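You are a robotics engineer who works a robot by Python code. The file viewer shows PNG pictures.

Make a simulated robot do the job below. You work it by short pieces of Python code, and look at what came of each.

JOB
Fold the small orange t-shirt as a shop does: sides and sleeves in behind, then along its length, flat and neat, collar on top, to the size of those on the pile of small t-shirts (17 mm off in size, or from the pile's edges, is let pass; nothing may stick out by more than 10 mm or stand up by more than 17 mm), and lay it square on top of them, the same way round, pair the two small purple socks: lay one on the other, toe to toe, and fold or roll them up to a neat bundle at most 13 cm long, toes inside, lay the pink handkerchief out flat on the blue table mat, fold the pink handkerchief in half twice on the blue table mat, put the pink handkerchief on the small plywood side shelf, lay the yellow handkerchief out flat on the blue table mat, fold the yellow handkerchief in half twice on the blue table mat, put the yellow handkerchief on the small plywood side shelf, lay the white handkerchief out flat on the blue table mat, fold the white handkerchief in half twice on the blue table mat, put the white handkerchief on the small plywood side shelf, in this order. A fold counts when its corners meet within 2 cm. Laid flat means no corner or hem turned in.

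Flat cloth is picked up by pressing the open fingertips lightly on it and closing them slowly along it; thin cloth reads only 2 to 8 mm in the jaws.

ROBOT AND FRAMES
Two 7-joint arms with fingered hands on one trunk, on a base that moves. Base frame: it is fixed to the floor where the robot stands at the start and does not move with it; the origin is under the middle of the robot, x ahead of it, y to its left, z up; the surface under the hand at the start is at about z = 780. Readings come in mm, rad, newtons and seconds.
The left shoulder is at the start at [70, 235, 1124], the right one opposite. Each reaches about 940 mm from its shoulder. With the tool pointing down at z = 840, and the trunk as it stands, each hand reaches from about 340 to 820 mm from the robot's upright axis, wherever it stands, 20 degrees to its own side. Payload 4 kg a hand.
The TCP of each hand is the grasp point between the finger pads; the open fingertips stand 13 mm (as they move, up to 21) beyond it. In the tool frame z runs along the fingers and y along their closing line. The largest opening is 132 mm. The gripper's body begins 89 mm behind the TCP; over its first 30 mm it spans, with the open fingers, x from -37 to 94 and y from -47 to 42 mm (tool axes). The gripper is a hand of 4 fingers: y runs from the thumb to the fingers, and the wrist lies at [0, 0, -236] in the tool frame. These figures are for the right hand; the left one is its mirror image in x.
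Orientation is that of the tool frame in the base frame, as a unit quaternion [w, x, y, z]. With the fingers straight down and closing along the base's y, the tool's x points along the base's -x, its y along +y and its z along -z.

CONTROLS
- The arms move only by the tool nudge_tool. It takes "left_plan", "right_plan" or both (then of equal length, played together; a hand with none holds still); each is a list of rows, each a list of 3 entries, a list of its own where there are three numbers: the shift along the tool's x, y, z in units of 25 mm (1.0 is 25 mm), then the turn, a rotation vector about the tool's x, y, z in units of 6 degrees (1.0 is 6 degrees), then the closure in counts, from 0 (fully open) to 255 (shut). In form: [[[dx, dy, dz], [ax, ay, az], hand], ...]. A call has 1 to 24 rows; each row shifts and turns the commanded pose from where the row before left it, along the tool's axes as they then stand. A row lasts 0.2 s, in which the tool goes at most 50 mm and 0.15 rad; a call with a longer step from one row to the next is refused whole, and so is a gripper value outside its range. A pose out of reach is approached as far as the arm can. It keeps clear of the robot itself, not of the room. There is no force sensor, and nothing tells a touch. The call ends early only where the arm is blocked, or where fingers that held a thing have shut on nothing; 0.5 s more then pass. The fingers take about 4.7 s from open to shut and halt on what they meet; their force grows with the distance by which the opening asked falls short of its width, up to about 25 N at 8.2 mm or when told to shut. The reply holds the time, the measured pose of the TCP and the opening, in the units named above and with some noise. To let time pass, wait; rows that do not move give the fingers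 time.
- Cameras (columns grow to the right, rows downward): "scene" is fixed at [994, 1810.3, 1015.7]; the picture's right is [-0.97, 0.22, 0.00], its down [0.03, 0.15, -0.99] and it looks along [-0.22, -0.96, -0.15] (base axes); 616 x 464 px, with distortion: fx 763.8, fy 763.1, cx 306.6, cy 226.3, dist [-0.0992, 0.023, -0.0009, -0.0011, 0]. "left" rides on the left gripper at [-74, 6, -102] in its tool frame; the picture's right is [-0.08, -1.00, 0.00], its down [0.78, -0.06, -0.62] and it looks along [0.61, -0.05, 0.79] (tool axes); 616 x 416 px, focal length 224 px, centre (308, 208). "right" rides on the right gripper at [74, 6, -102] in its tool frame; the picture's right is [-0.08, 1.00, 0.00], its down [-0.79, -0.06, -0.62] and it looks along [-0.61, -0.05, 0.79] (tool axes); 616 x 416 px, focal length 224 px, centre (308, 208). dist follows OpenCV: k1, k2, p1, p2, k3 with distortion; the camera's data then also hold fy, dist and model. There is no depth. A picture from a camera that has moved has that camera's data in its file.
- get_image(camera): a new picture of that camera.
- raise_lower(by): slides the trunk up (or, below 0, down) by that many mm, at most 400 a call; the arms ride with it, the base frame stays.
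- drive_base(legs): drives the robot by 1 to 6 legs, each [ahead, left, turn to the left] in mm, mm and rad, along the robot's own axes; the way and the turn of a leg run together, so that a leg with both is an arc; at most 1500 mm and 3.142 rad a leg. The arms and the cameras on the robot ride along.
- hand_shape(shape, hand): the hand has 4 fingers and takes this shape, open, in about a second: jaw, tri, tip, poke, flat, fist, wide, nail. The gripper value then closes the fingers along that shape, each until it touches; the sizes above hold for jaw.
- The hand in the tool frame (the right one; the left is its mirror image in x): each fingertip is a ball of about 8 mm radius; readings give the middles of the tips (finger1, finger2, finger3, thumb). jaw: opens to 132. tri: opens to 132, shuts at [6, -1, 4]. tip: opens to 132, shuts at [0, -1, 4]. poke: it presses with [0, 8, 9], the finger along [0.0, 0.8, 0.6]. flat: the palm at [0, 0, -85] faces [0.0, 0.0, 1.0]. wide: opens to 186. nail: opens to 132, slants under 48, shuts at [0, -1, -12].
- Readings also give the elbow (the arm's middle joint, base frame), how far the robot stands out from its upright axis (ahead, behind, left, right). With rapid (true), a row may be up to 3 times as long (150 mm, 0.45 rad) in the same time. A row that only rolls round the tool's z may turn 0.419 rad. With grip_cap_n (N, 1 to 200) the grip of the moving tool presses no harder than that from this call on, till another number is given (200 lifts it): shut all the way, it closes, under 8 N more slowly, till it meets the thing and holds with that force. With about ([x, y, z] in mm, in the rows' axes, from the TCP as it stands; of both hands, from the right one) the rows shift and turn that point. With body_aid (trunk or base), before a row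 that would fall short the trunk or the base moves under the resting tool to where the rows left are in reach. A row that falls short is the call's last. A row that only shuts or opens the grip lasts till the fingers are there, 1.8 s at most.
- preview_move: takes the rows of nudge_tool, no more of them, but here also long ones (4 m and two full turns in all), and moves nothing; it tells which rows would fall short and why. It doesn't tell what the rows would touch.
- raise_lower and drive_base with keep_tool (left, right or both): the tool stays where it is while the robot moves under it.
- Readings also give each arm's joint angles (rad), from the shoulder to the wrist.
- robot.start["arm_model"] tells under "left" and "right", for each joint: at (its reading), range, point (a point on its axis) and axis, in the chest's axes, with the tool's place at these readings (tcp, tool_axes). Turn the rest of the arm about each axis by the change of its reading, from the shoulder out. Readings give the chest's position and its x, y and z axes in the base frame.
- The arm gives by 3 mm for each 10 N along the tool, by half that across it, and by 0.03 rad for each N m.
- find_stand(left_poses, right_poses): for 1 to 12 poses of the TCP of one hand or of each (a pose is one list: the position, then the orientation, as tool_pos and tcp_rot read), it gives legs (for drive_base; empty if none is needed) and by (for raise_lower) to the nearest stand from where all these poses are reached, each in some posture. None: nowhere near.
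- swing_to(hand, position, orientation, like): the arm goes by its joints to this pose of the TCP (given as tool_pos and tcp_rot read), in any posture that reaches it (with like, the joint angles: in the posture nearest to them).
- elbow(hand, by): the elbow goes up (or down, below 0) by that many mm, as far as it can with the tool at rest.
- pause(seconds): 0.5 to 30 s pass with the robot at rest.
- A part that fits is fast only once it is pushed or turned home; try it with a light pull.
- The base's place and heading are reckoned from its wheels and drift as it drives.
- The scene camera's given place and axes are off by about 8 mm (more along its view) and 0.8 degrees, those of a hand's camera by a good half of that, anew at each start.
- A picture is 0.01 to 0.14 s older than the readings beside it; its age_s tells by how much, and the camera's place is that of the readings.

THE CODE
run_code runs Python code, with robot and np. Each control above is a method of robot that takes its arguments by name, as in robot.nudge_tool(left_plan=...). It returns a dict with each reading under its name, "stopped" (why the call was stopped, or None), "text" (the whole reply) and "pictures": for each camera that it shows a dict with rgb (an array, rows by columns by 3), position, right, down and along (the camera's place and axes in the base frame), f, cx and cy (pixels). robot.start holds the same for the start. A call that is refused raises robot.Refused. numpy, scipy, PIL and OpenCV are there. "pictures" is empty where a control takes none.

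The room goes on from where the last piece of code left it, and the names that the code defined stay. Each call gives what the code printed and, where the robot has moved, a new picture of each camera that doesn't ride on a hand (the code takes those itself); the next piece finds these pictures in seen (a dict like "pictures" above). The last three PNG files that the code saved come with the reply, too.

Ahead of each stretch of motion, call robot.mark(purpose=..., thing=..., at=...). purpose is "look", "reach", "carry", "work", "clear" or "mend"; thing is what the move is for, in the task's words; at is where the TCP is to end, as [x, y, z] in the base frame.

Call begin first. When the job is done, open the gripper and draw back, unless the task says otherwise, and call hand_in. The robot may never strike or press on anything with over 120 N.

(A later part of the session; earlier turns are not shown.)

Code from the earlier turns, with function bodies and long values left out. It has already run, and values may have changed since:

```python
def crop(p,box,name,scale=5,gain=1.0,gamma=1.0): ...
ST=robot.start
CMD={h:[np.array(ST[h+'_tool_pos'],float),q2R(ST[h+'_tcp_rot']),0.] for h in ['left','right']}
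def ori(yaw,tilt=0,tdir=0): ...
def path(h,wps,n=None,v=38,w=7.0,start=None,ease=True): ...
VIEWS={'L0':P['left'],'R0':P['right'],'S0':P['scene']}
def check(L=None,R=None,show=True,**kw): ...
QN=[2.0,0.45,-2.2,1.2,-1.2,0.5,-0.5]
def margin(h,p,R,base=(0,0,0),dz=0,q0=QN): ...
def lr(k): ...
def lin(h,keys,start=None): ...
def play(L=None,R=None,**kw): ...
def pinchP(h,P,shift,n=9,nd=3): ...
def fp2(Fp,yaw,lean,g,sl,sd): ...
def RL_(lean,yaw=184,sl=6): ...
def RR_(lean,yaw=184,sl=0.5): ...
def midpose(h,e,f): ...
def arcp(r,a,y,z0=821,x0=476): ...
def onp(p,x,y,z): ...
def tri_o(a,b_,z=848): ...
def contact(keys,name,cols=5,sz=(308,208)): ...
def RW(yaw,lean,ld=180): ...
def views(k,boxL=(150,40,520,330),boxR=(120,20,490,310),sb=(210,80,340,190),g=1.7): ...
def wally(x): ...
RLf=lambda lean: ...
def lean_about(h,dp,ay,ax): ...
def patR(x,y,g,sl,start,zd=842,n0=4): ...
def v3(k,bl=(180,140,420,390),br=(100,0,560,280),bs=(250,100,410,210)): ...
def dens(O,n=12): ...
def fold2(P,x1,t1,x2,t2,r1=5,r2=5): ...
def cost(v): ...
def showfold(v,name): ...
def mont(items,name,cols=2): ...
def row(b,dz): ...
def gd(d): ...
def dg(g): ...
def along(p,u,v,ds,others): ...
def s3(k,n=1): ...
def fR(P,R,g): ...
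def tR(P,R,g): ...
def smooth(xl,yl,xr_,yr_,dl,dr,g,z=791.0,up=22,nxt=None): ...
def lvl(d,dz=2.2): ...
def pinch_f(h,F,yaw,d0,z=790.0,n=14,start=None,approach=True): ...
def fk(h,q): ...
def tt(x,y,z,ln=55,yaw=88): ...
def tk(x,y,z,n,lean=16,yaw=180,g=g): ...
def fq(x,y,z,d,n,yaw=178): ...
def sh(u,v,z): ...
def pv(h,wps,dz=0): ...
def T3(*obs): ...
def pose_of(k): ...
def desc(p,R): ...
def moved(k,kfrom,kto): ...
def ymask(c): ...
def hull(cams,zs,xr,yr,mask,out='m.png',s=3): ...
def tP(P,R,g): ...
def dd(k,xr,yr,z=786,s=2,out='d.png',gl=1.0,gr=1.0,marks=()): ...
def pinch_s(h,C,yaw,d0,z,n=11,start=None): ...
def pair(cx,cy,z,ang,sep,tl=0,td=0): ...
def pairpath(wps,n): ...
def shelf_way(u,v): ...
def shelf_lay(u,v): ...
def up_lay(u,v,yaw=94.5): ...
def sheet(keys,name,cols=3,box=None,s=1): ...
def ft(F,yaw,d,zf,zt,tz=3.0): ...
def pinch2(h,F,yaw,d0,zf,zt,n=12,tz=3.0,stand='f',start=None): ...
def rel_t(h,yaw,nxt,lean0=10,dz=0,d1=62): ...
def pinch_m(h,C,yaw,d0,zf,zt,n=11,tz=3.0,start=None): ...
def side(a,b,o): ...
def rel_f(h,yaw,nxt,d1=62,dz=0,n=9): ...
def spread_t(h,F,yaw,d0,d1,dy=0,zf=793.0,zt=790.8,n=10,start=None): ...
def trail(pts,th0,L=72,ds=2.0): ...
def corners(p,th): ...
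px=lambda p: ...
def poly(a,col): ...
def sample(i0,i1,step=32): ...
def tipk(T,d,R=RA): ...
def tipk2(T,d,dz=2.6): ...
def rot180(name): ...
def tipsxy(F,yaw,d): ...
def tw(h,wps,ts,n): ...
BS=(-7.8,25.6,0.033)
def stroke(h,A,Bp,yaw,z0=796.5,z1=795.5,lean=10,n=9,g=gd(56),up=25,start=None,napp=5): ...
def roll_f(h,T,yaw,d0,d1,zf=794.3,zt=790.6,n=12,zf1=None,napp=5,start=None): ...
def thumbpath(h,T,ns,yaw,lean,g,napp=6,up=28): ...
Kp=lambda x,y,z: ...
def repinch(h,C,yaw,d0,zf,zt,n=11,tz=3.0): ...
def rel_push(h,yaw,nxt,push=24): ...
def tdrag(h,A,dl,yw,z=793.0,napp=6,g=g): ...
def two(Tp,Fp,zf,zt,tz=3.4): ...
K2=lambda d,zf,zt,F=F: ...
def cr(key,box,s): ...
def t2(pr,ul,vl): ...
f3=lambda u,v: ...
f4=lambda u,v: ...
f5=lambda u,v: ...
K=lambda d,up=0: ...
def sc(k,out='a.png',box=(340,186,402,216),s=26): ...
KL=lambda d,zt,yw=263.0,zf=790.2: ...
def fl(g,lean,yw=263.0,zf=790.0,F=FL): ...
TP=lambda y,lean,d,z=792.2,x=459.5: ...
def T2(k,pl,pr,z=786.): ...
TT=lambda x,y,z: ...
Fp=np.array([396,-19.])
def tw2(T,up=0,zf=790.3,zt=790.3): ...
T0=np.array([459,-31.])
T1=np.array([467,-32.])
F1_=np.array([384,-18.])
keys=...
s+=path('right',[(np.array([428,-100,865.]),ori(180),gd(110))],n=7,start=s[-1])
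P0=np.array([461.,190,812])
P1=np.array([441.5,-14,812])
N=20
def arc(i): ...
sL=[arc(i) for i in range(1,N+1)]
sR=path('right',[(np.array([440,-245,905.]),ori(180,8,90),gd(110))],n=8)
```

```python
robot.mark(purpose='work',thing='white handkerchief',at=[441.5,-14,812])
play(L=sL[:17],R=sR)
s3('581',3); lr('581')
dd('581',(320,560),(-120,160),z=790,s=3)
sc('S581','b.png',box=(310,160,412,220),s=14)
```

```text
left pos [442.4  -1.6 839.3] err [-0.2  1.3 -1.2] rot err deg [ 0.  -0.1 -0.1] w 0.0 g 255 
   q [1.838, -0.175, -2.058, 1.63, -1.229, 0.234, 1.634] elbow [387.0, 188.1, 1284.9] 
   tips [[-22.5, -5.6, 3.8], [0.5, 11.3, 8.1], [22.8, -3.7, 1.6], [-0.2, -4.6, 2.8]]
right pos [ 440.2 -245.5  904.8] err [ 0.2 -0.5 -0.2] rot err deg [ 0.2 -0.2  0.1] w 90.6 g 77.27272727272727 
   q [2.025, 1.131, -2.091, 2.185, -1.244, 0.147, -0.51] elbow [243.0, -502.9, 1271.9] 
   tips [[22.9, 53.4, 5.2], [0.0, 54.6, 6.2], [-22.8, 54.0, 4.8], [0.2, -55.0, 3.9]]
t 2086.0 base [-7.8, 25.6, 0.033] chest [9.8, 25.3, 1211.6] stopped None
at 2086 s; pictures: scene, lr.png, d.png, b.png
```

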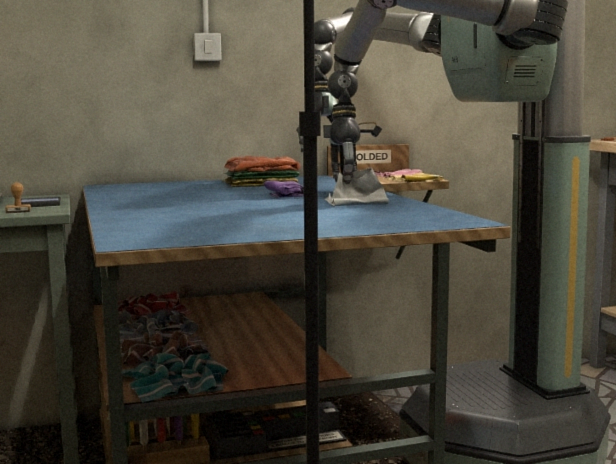

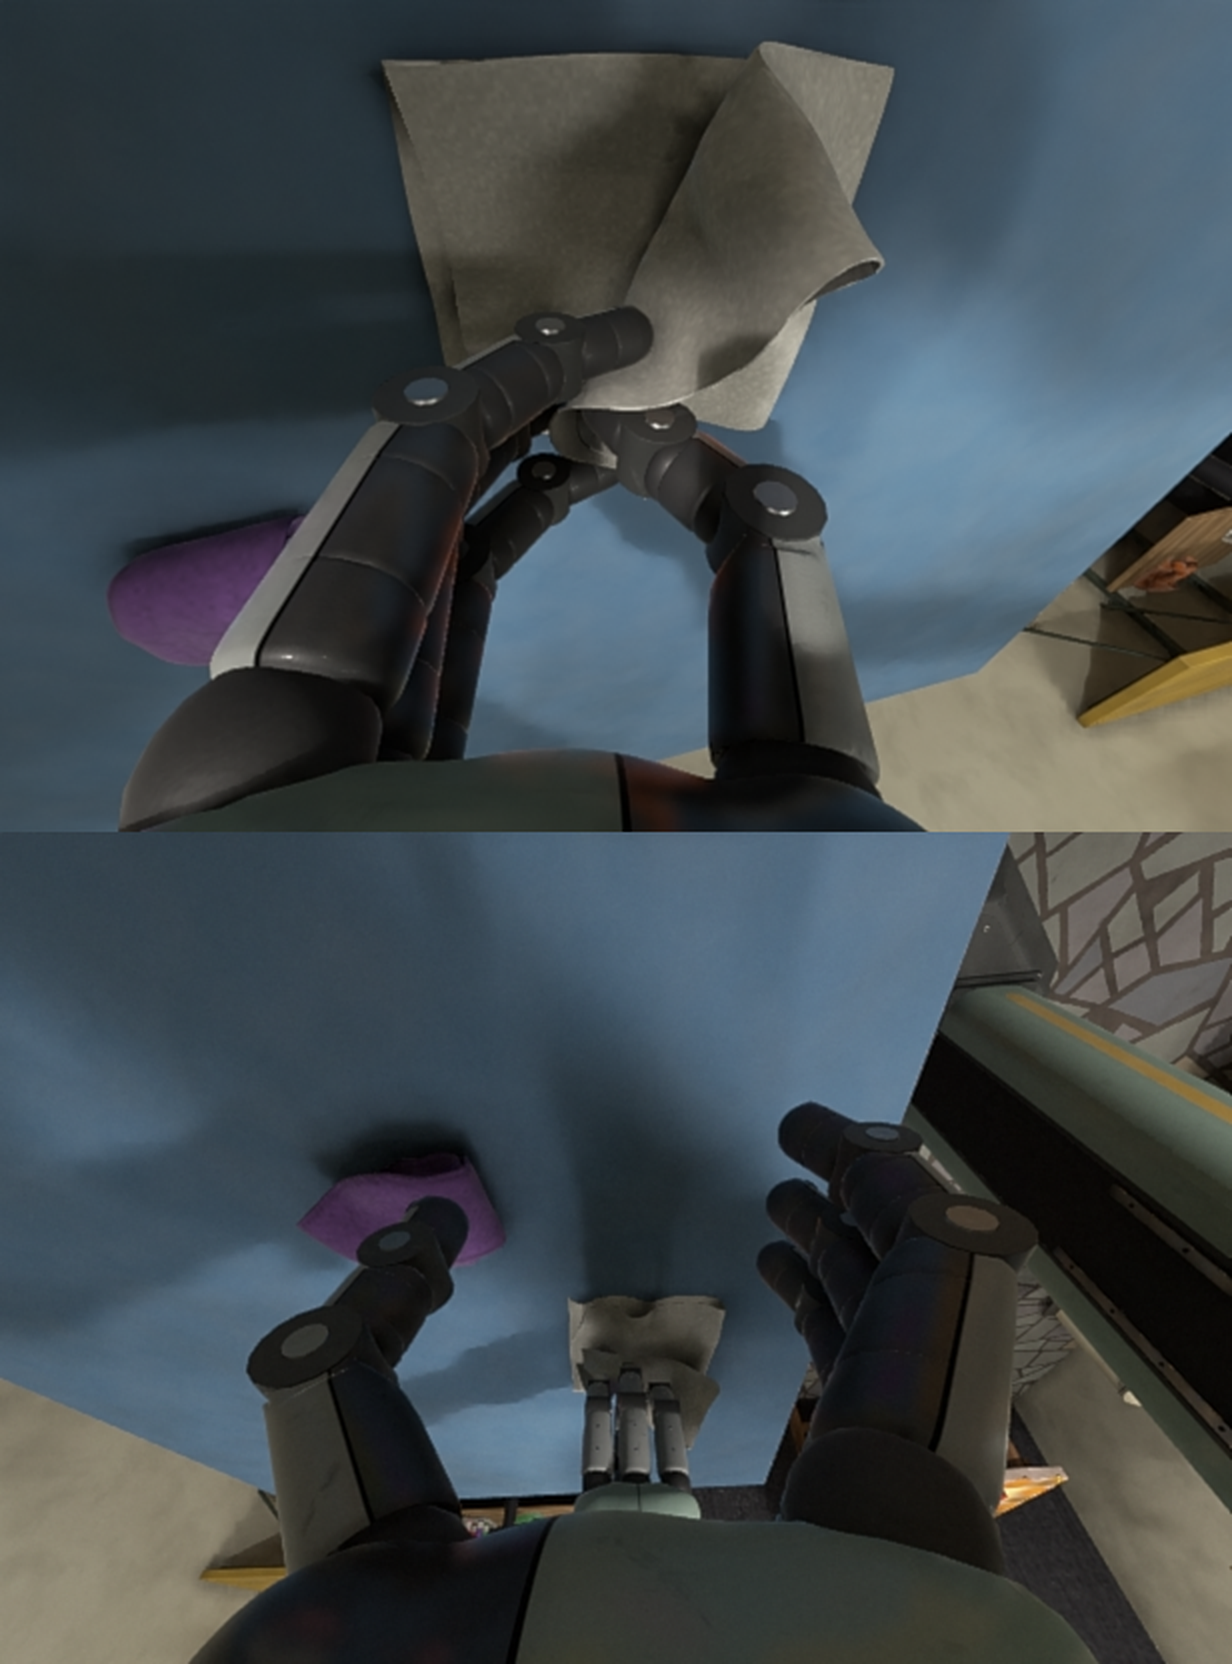

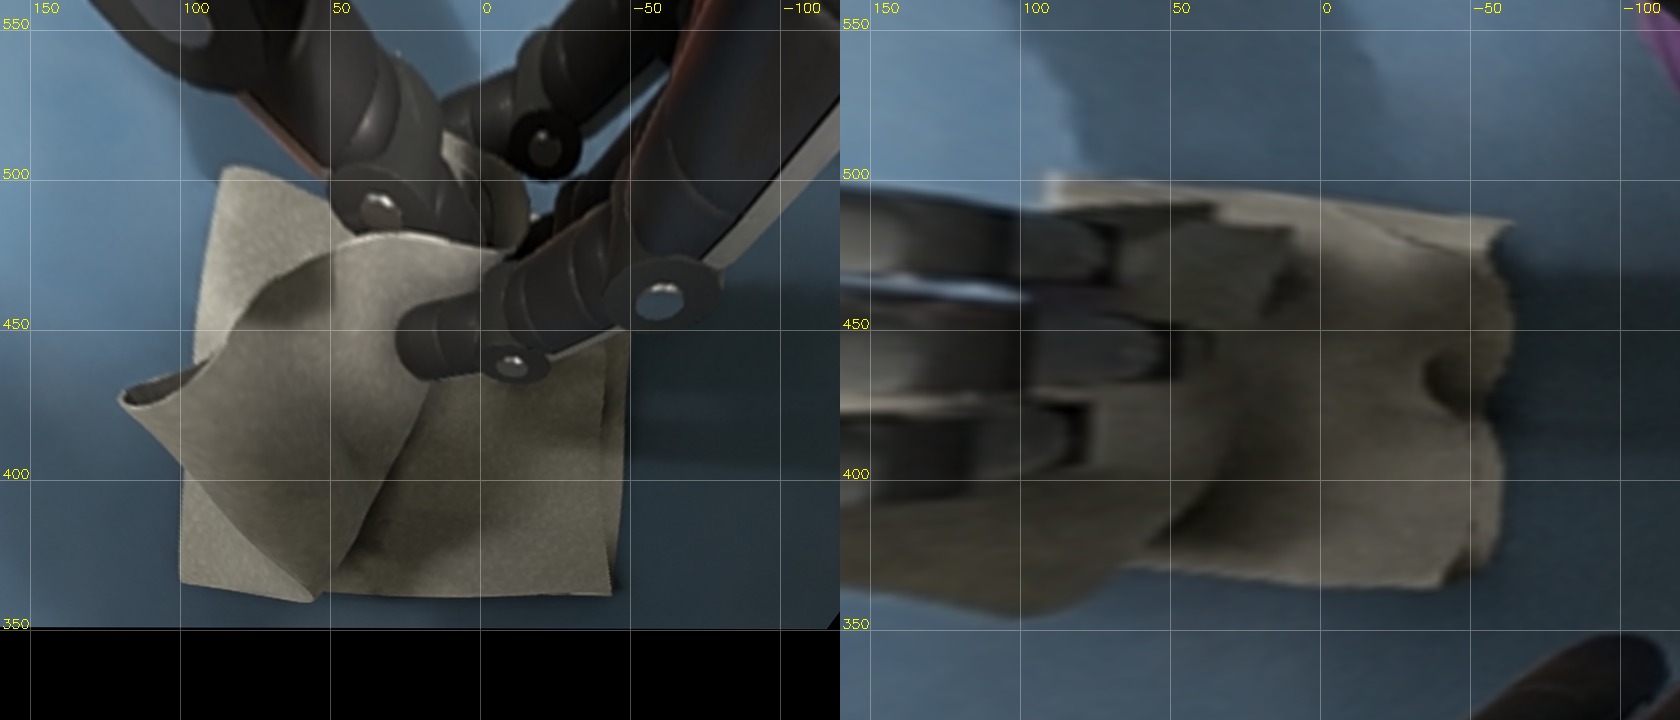

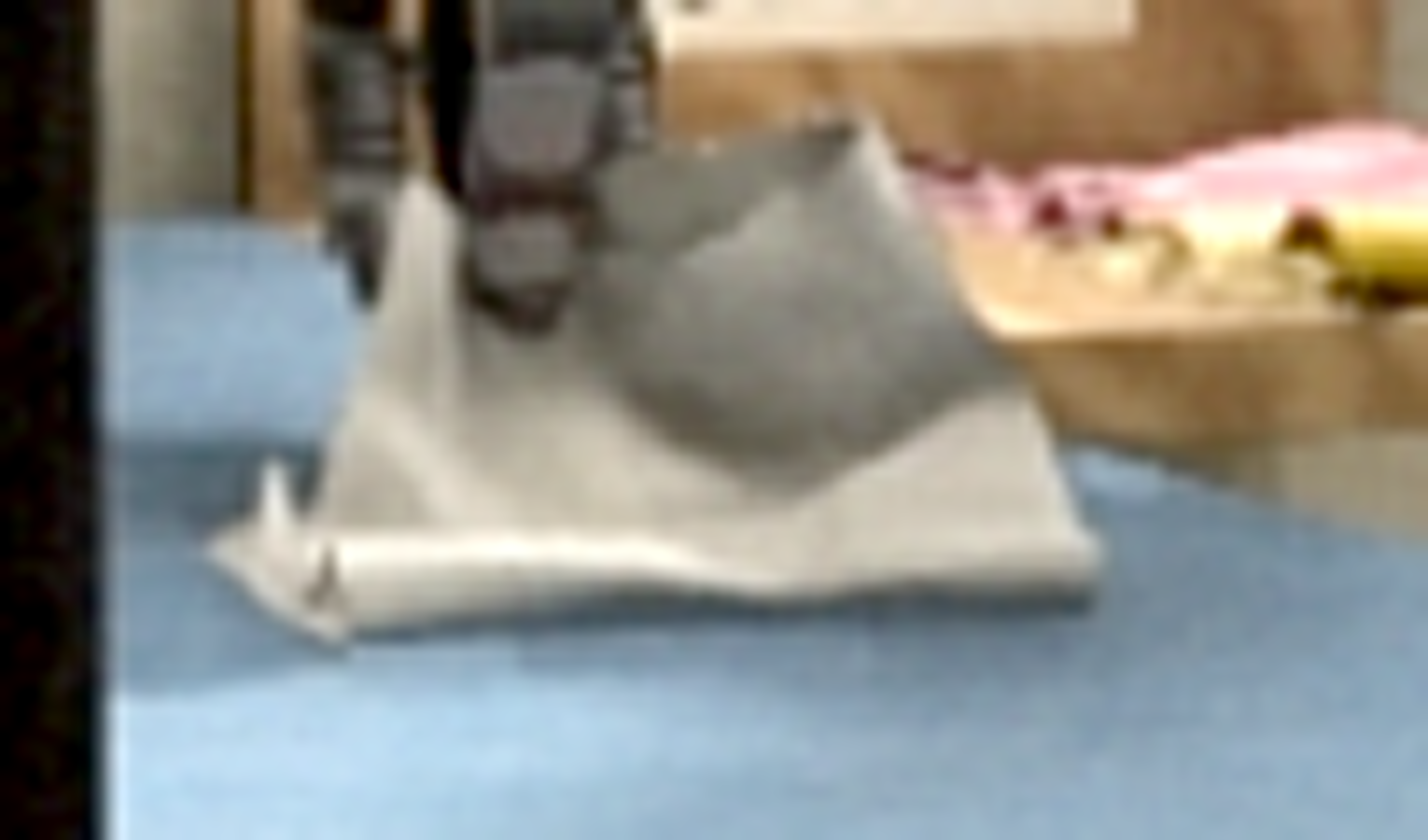

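```python
sL=path('left',[(np.array([441.5,-14,828]),ori(268,-24,268),255),(np.array([441,-21,815]),ori(272,-34,270),255)],n=8)
if check(L=sL):
    play(L=sL)
    s3('582',3)
    cr('L582',(100,0,500,280),4).save('a.png')
    dd('582',(320,560),(-120,160),z=790,s=3)
    sc('S582','b.png',box=(310,160,412,220),s=14)
```

```text
left hand would fall short: row 5, 6, 7 (row 5: joint 2, 5 at its end (1 is at the shoulder); short by 5.0 mm and 0.07 rad; no clear posture reaches the last pose from here; it does with the base 0.0 mm ahead and -100.0 to the left; it does with the tool turned by [-0.262, 0.0, 0.0] rad about the base axes; with body_aid the robot looks for a place from which the rows are in reach)
at 2086 s; pictures: scene
```

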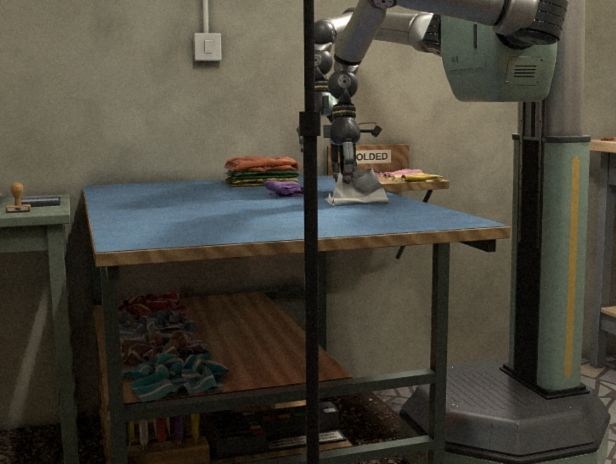

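```python
for ln,yw in ((-20,290),(-17,290),(-14,290)):
    sL=path('left',[(np.array([441.5,-14,828]),ori(277,(ln-11)/2,268),255),(np.array([441,-21,813]),ori(yw,ln,268),255)],n=8)
    if check(L=sL): break
play(L=sL)
s3('582',3)
cr('L582',(100,0,500,280),4).save('a.png')
dd('582',(320,560),(-120,160),z=790,s=3)
sc('S582','b.png',box=(310,160,412,220),s=14)
```

```text
every row is in reach
left pos [441.6 -20.3 811.7] err [ 0.6  0.7 -1.3] rot err deg [ 0.3 -0.2  0.1] w 0.0 g 255 
   q [1.731, -0.384, -2.112, 1.353, -1.374, 0.284, 1.991] elbow [371.1, 120.9, 1245.0] 
   tips [[-22.5, -5.6, 3.8], [0.5, 11.3, 8.1], [22.8, -3.7, 1.6], [-0.3, -3.8, 3.1]]
t 2087.9 base [-7.8, 25.6, 0.033] chest [9.8, 24.9, 1211.5] stopped None
at 2088 s; pictures: scene, a.png, d.png, b.png
```

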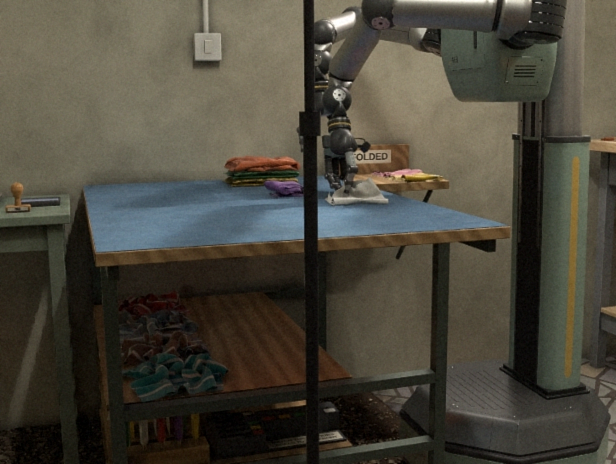

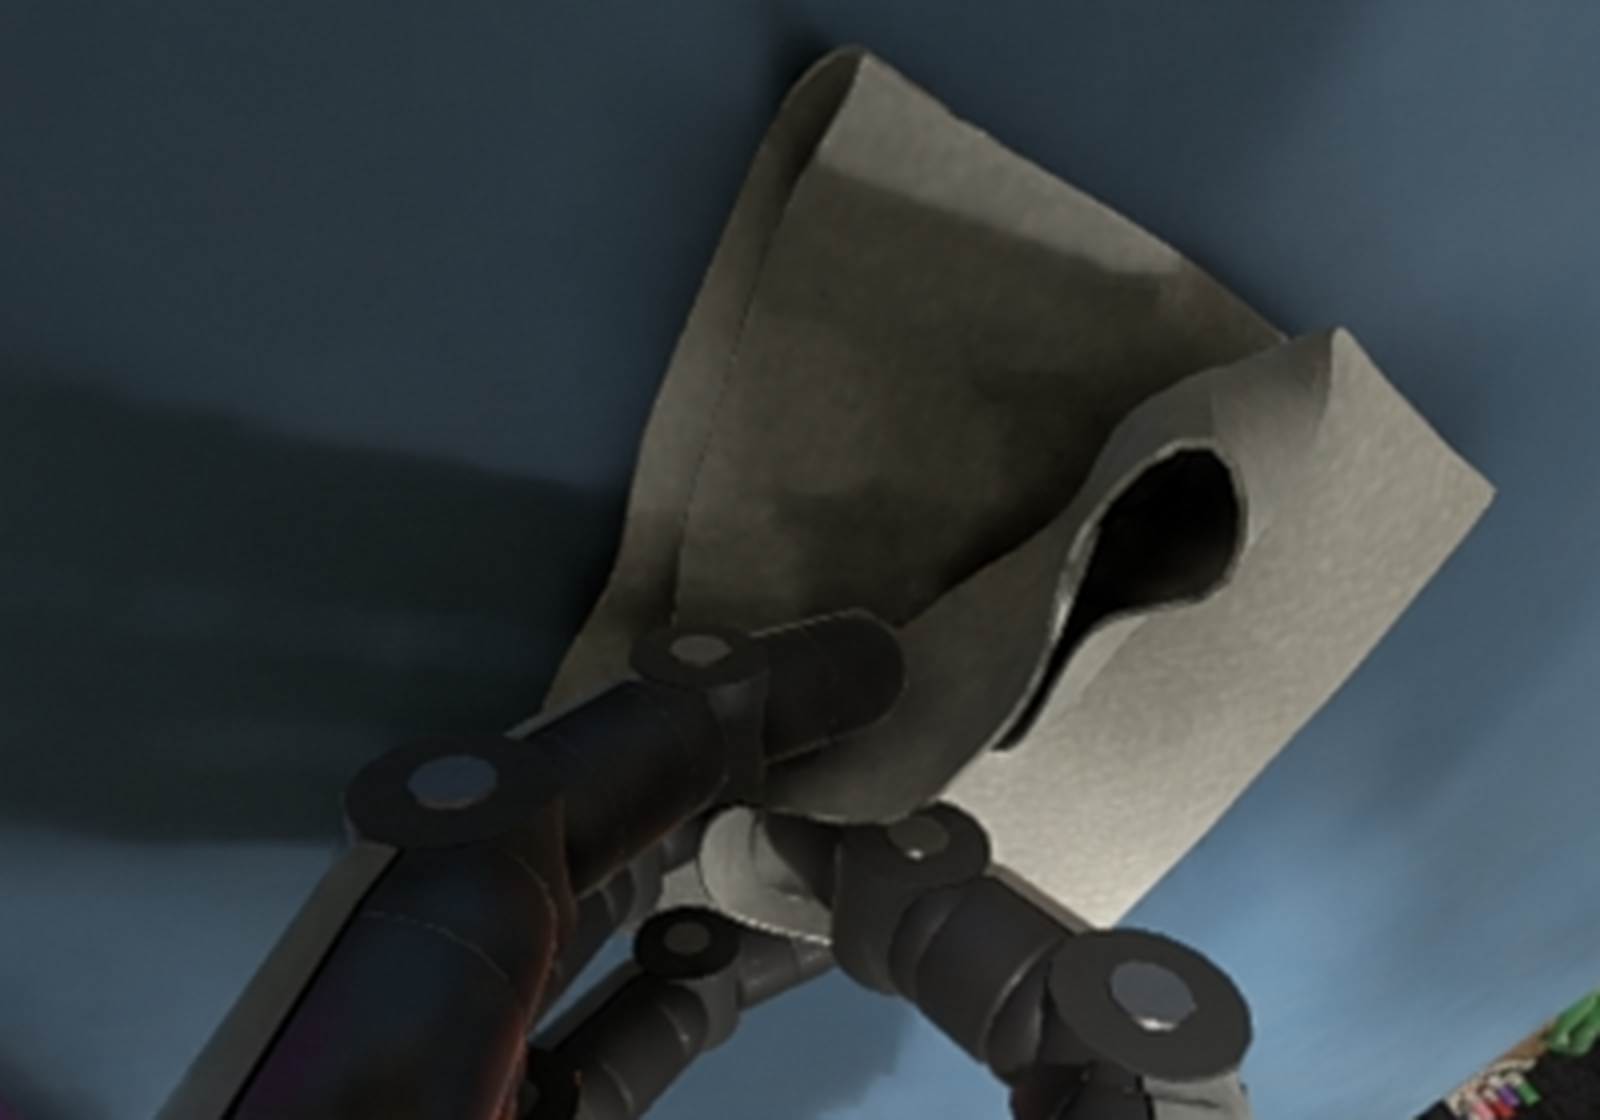

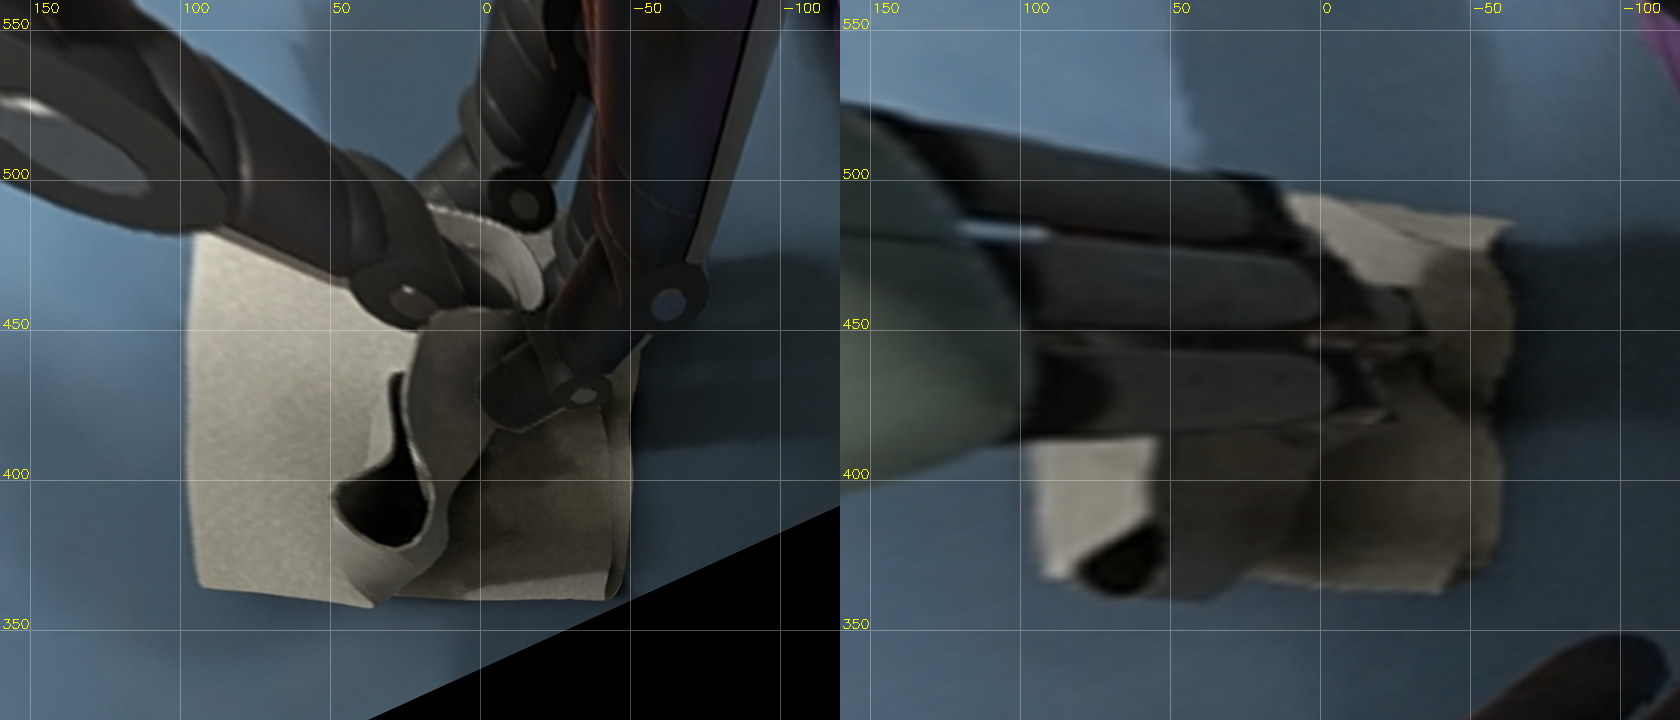

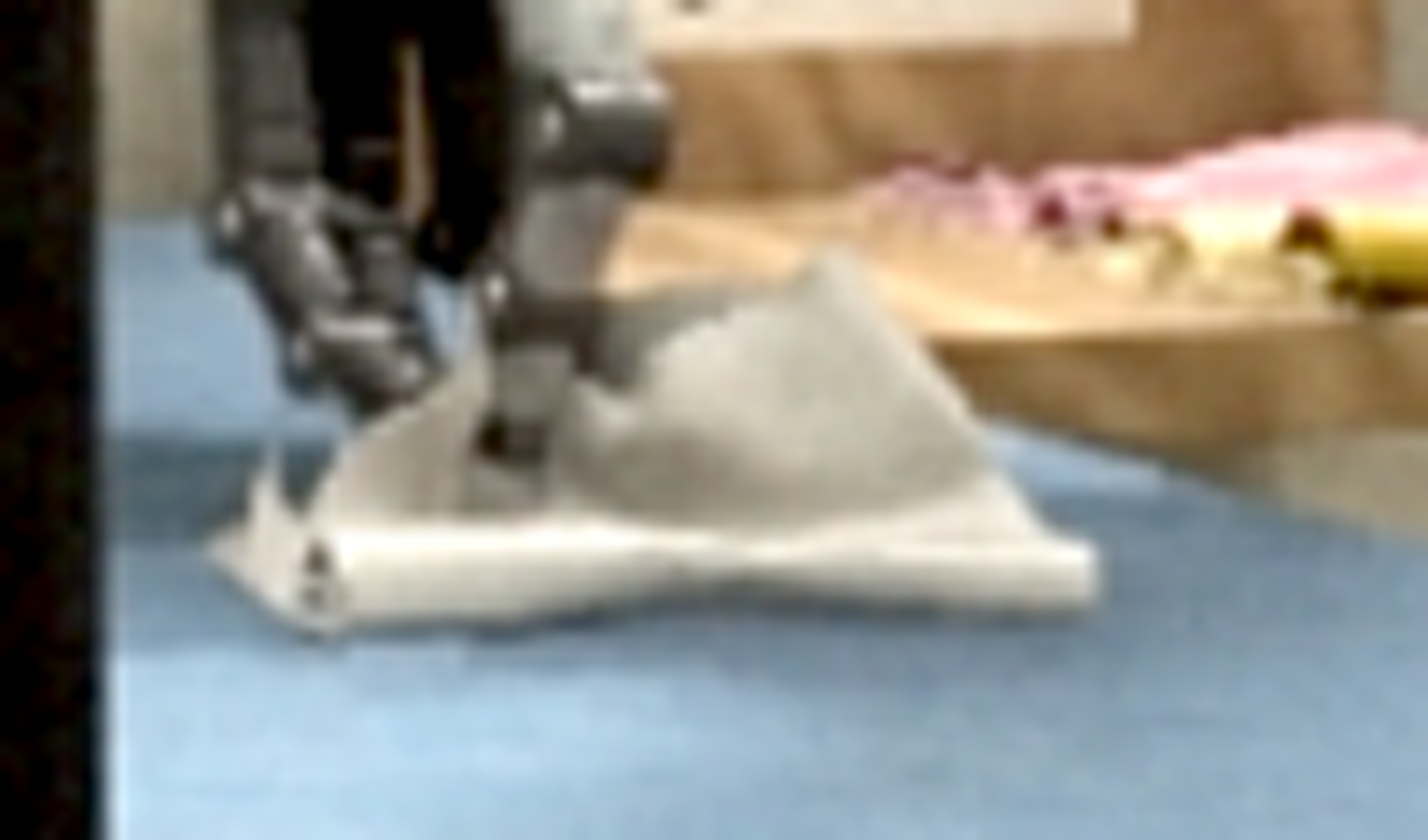

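```python
P,R,_=CMD['left']; T=P+R.apply([0,-9.7,3.5]); print(T)
T=np.array([440.5,-14,803])
keys=[tP(T+[0,0,5],ori(278,-10,268),255)+(3,),tP(T+[0,0,2],ori(270,0,268),255)+(2,),tP(T,ori(268,8,268),gd(34))+(3,),tP(T+[0,0,-2],ori(267,14,267),gd(58))+(5,),tP(T+[0,0,-3],ori(267,15,267),gd(80))+(4,)]
play(L=lin('left',keys))
s3('583',3)
cr('L583',(100,0,500,280),4).save('a.png')
dd('583',(320,560),(-120,160),z=790,s=3)
sc('S583','b.png',box=(310,160,412,220),s=14)
```

```text
[437.7 -11.2 812.8]
left pos [437.7 -50.1 812.1] err [-0.8  2.3 -1.8] rot err deg [-0.1  0.2  0.1] w 53.5 g 135.22727272727272 
   q [1.702, 0.11, -2.019, 1.785, -0.855, 0.026, 1.576] elbow [402.1, 287.0, 1241.8] 
   tips [[-23.4, 35.6, 5.8], [-0.1, 35.8, 5.6], [23.2, 36.2, 6.0], [-0.6, -35.7, 3.8]]
t 2092.0 base [-7.8, 25.6, 0.033] chest [9.8, 25.8, 1211.2] stopped None
at 2092 s; pictures: scene, a.png, d.png, b.png
```

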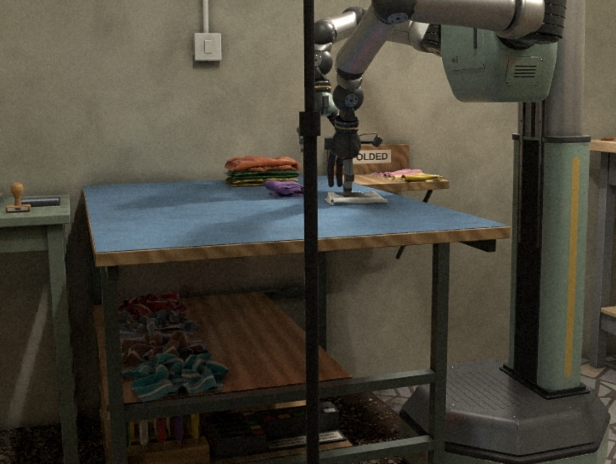

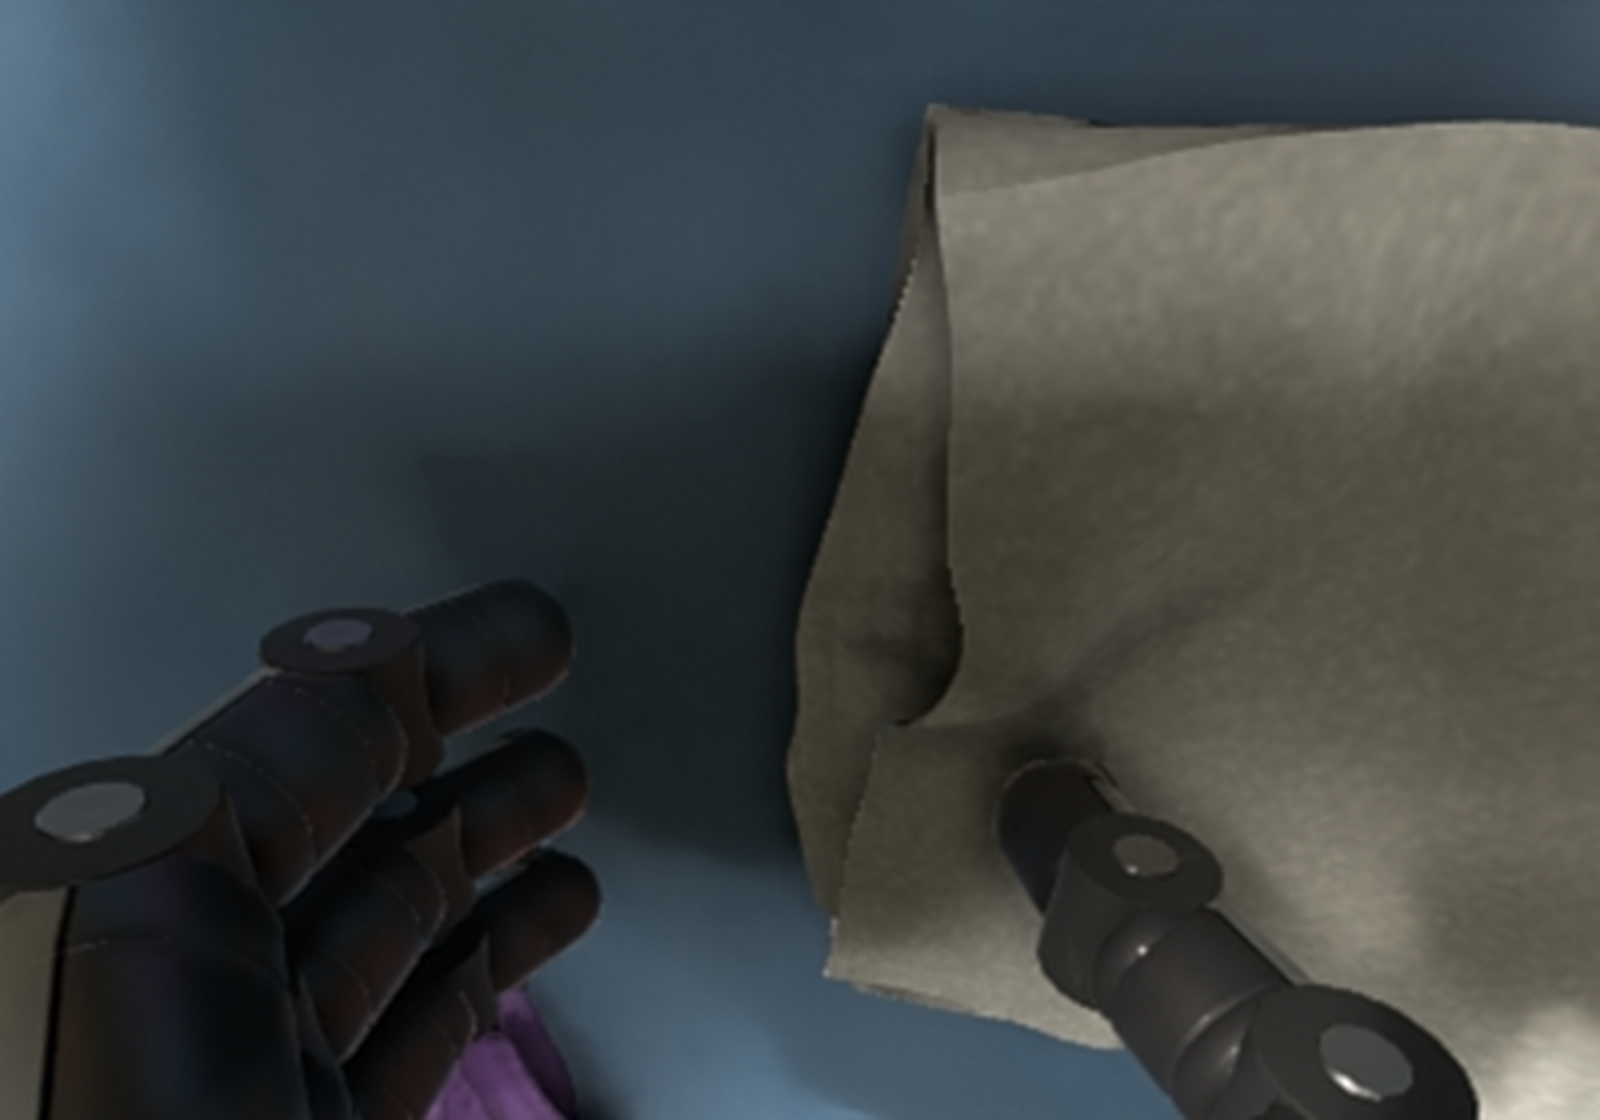

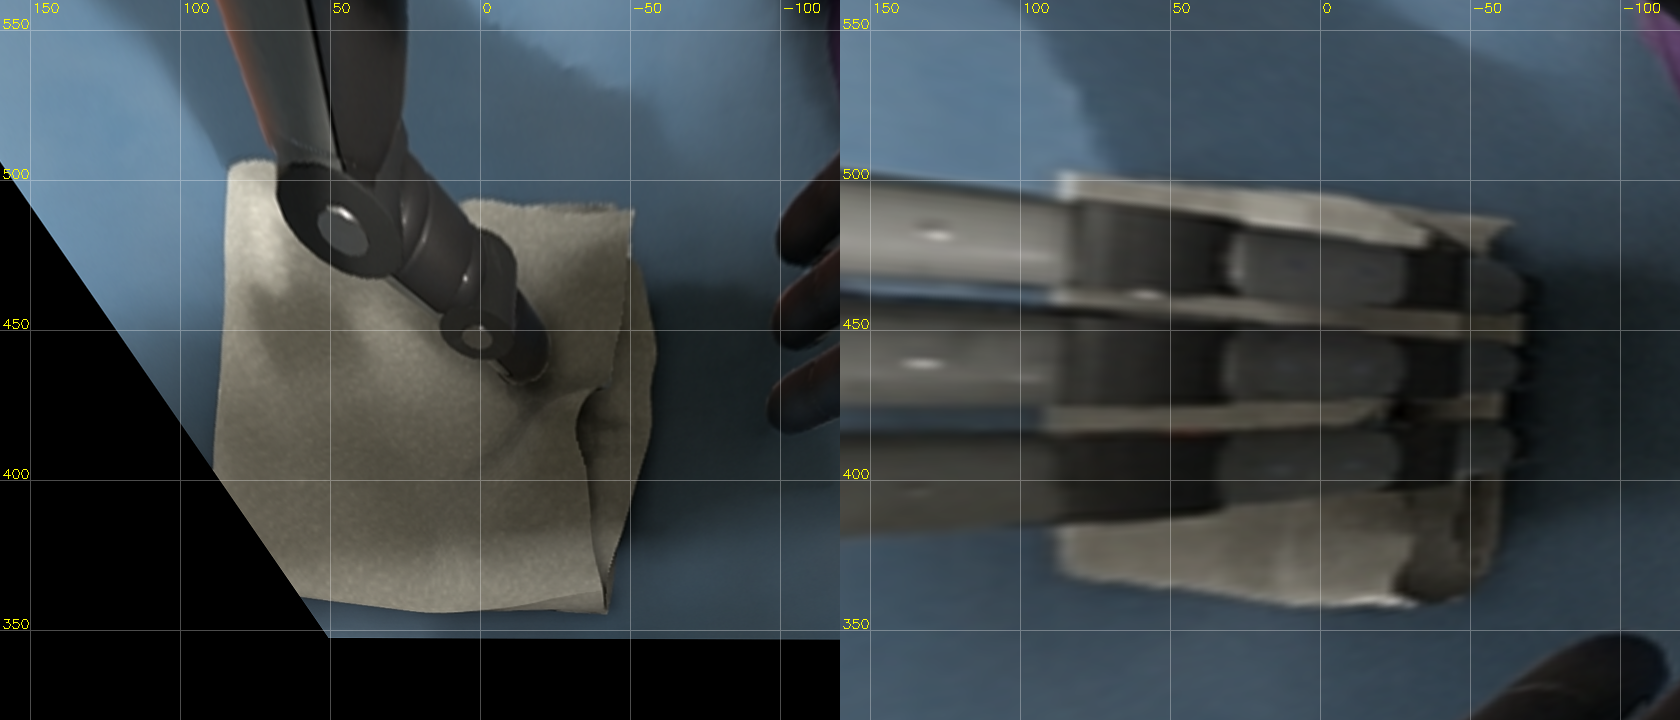

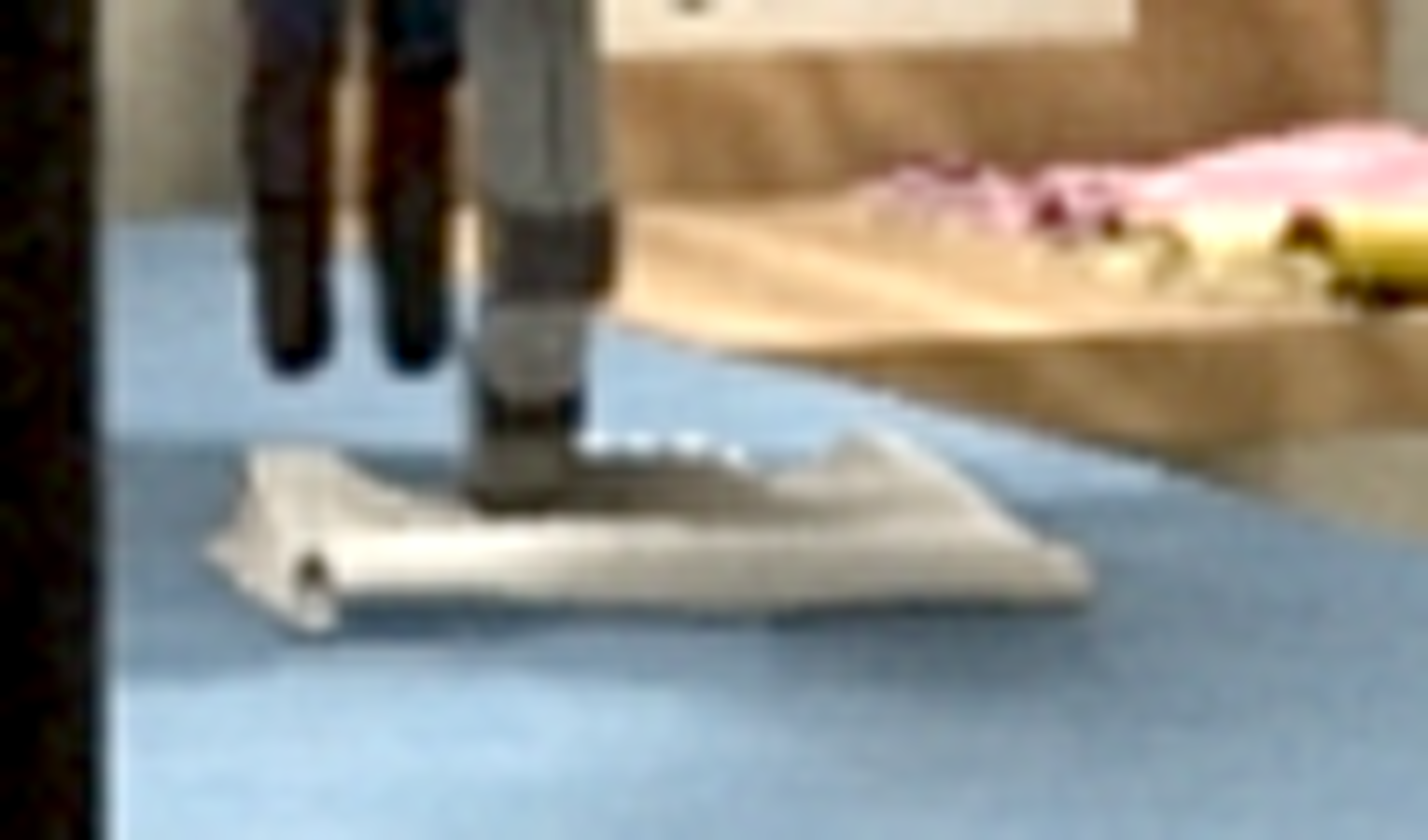

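```python
robot.mark(purpose='clear',thing='white handkerchief',at=[440,300,900])
P,R,g_=CMD['left']
sL=path('left',[(P+[0,2,22],R,g_),(np.array([440,60,880.]),ori(250,15,270),gd(80)),(np.array([440,290,895.]),ori(180,22,270),gd(80))],n=18)
sR=[CMD['right']]*7+path('right',[(np.array([452,-105,862.]),ori(180),gd(110))],n=11)
if check(L=sL,R=sR):
    play(L=sL,R=sR)
    s3('584',6)
    crop(VIEWS['R584'],(250,165,430,320),'a.png',scale=8,gain=1.4,gamma=0.8)
    dd('584',(320,560),(-120,160),z=790,s=3)
    sc('S584','b.png',box=(310,175,412,220),s=14)
```

```text
every row is in reach
left pos [439.  292.5 893. ] err [-1.   2.5 -2. ] rot err deg [ 0.1 -0.2 -0.1] w 61.6 g 135.22727272727272 
   q [1.993, 1.155, -2.157, 2.091, -1.012, 0.279, -0.667] elbow [201.0, 576.9, 1260.9] 
   tips [[-22.6, 39.2, 6.1], [-0.4, 39.3, 6.5], [22.3, 38.7, 5.2], [-0.1, -40.5, 3.2]]
right pos [ 451.7 -104.2  861.9] err [-0.3  0.8 -0.1] rot err deg [ 0.3 -0.2  0.2] w 90.6 g 77.27272727272727 
   q [1.864, 0.581, -2.042, 2.089, -1.18, 0.049, -0.075] elbow [374.0, -363.0, 1284.1] 
   tips [[22.9, 53.4, 5.2], [0.0, 54.6, 6.2], [-22.8, 54.0, 4.8], [0.2, -55.0, 3.9]]
t 2096.9 base [-7.8, 25.6, 0.033] chest [9.5, 28.5, 1210.1] stopped None
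at 2097 s; pictures: scene, a.png, d.png, b.png
```

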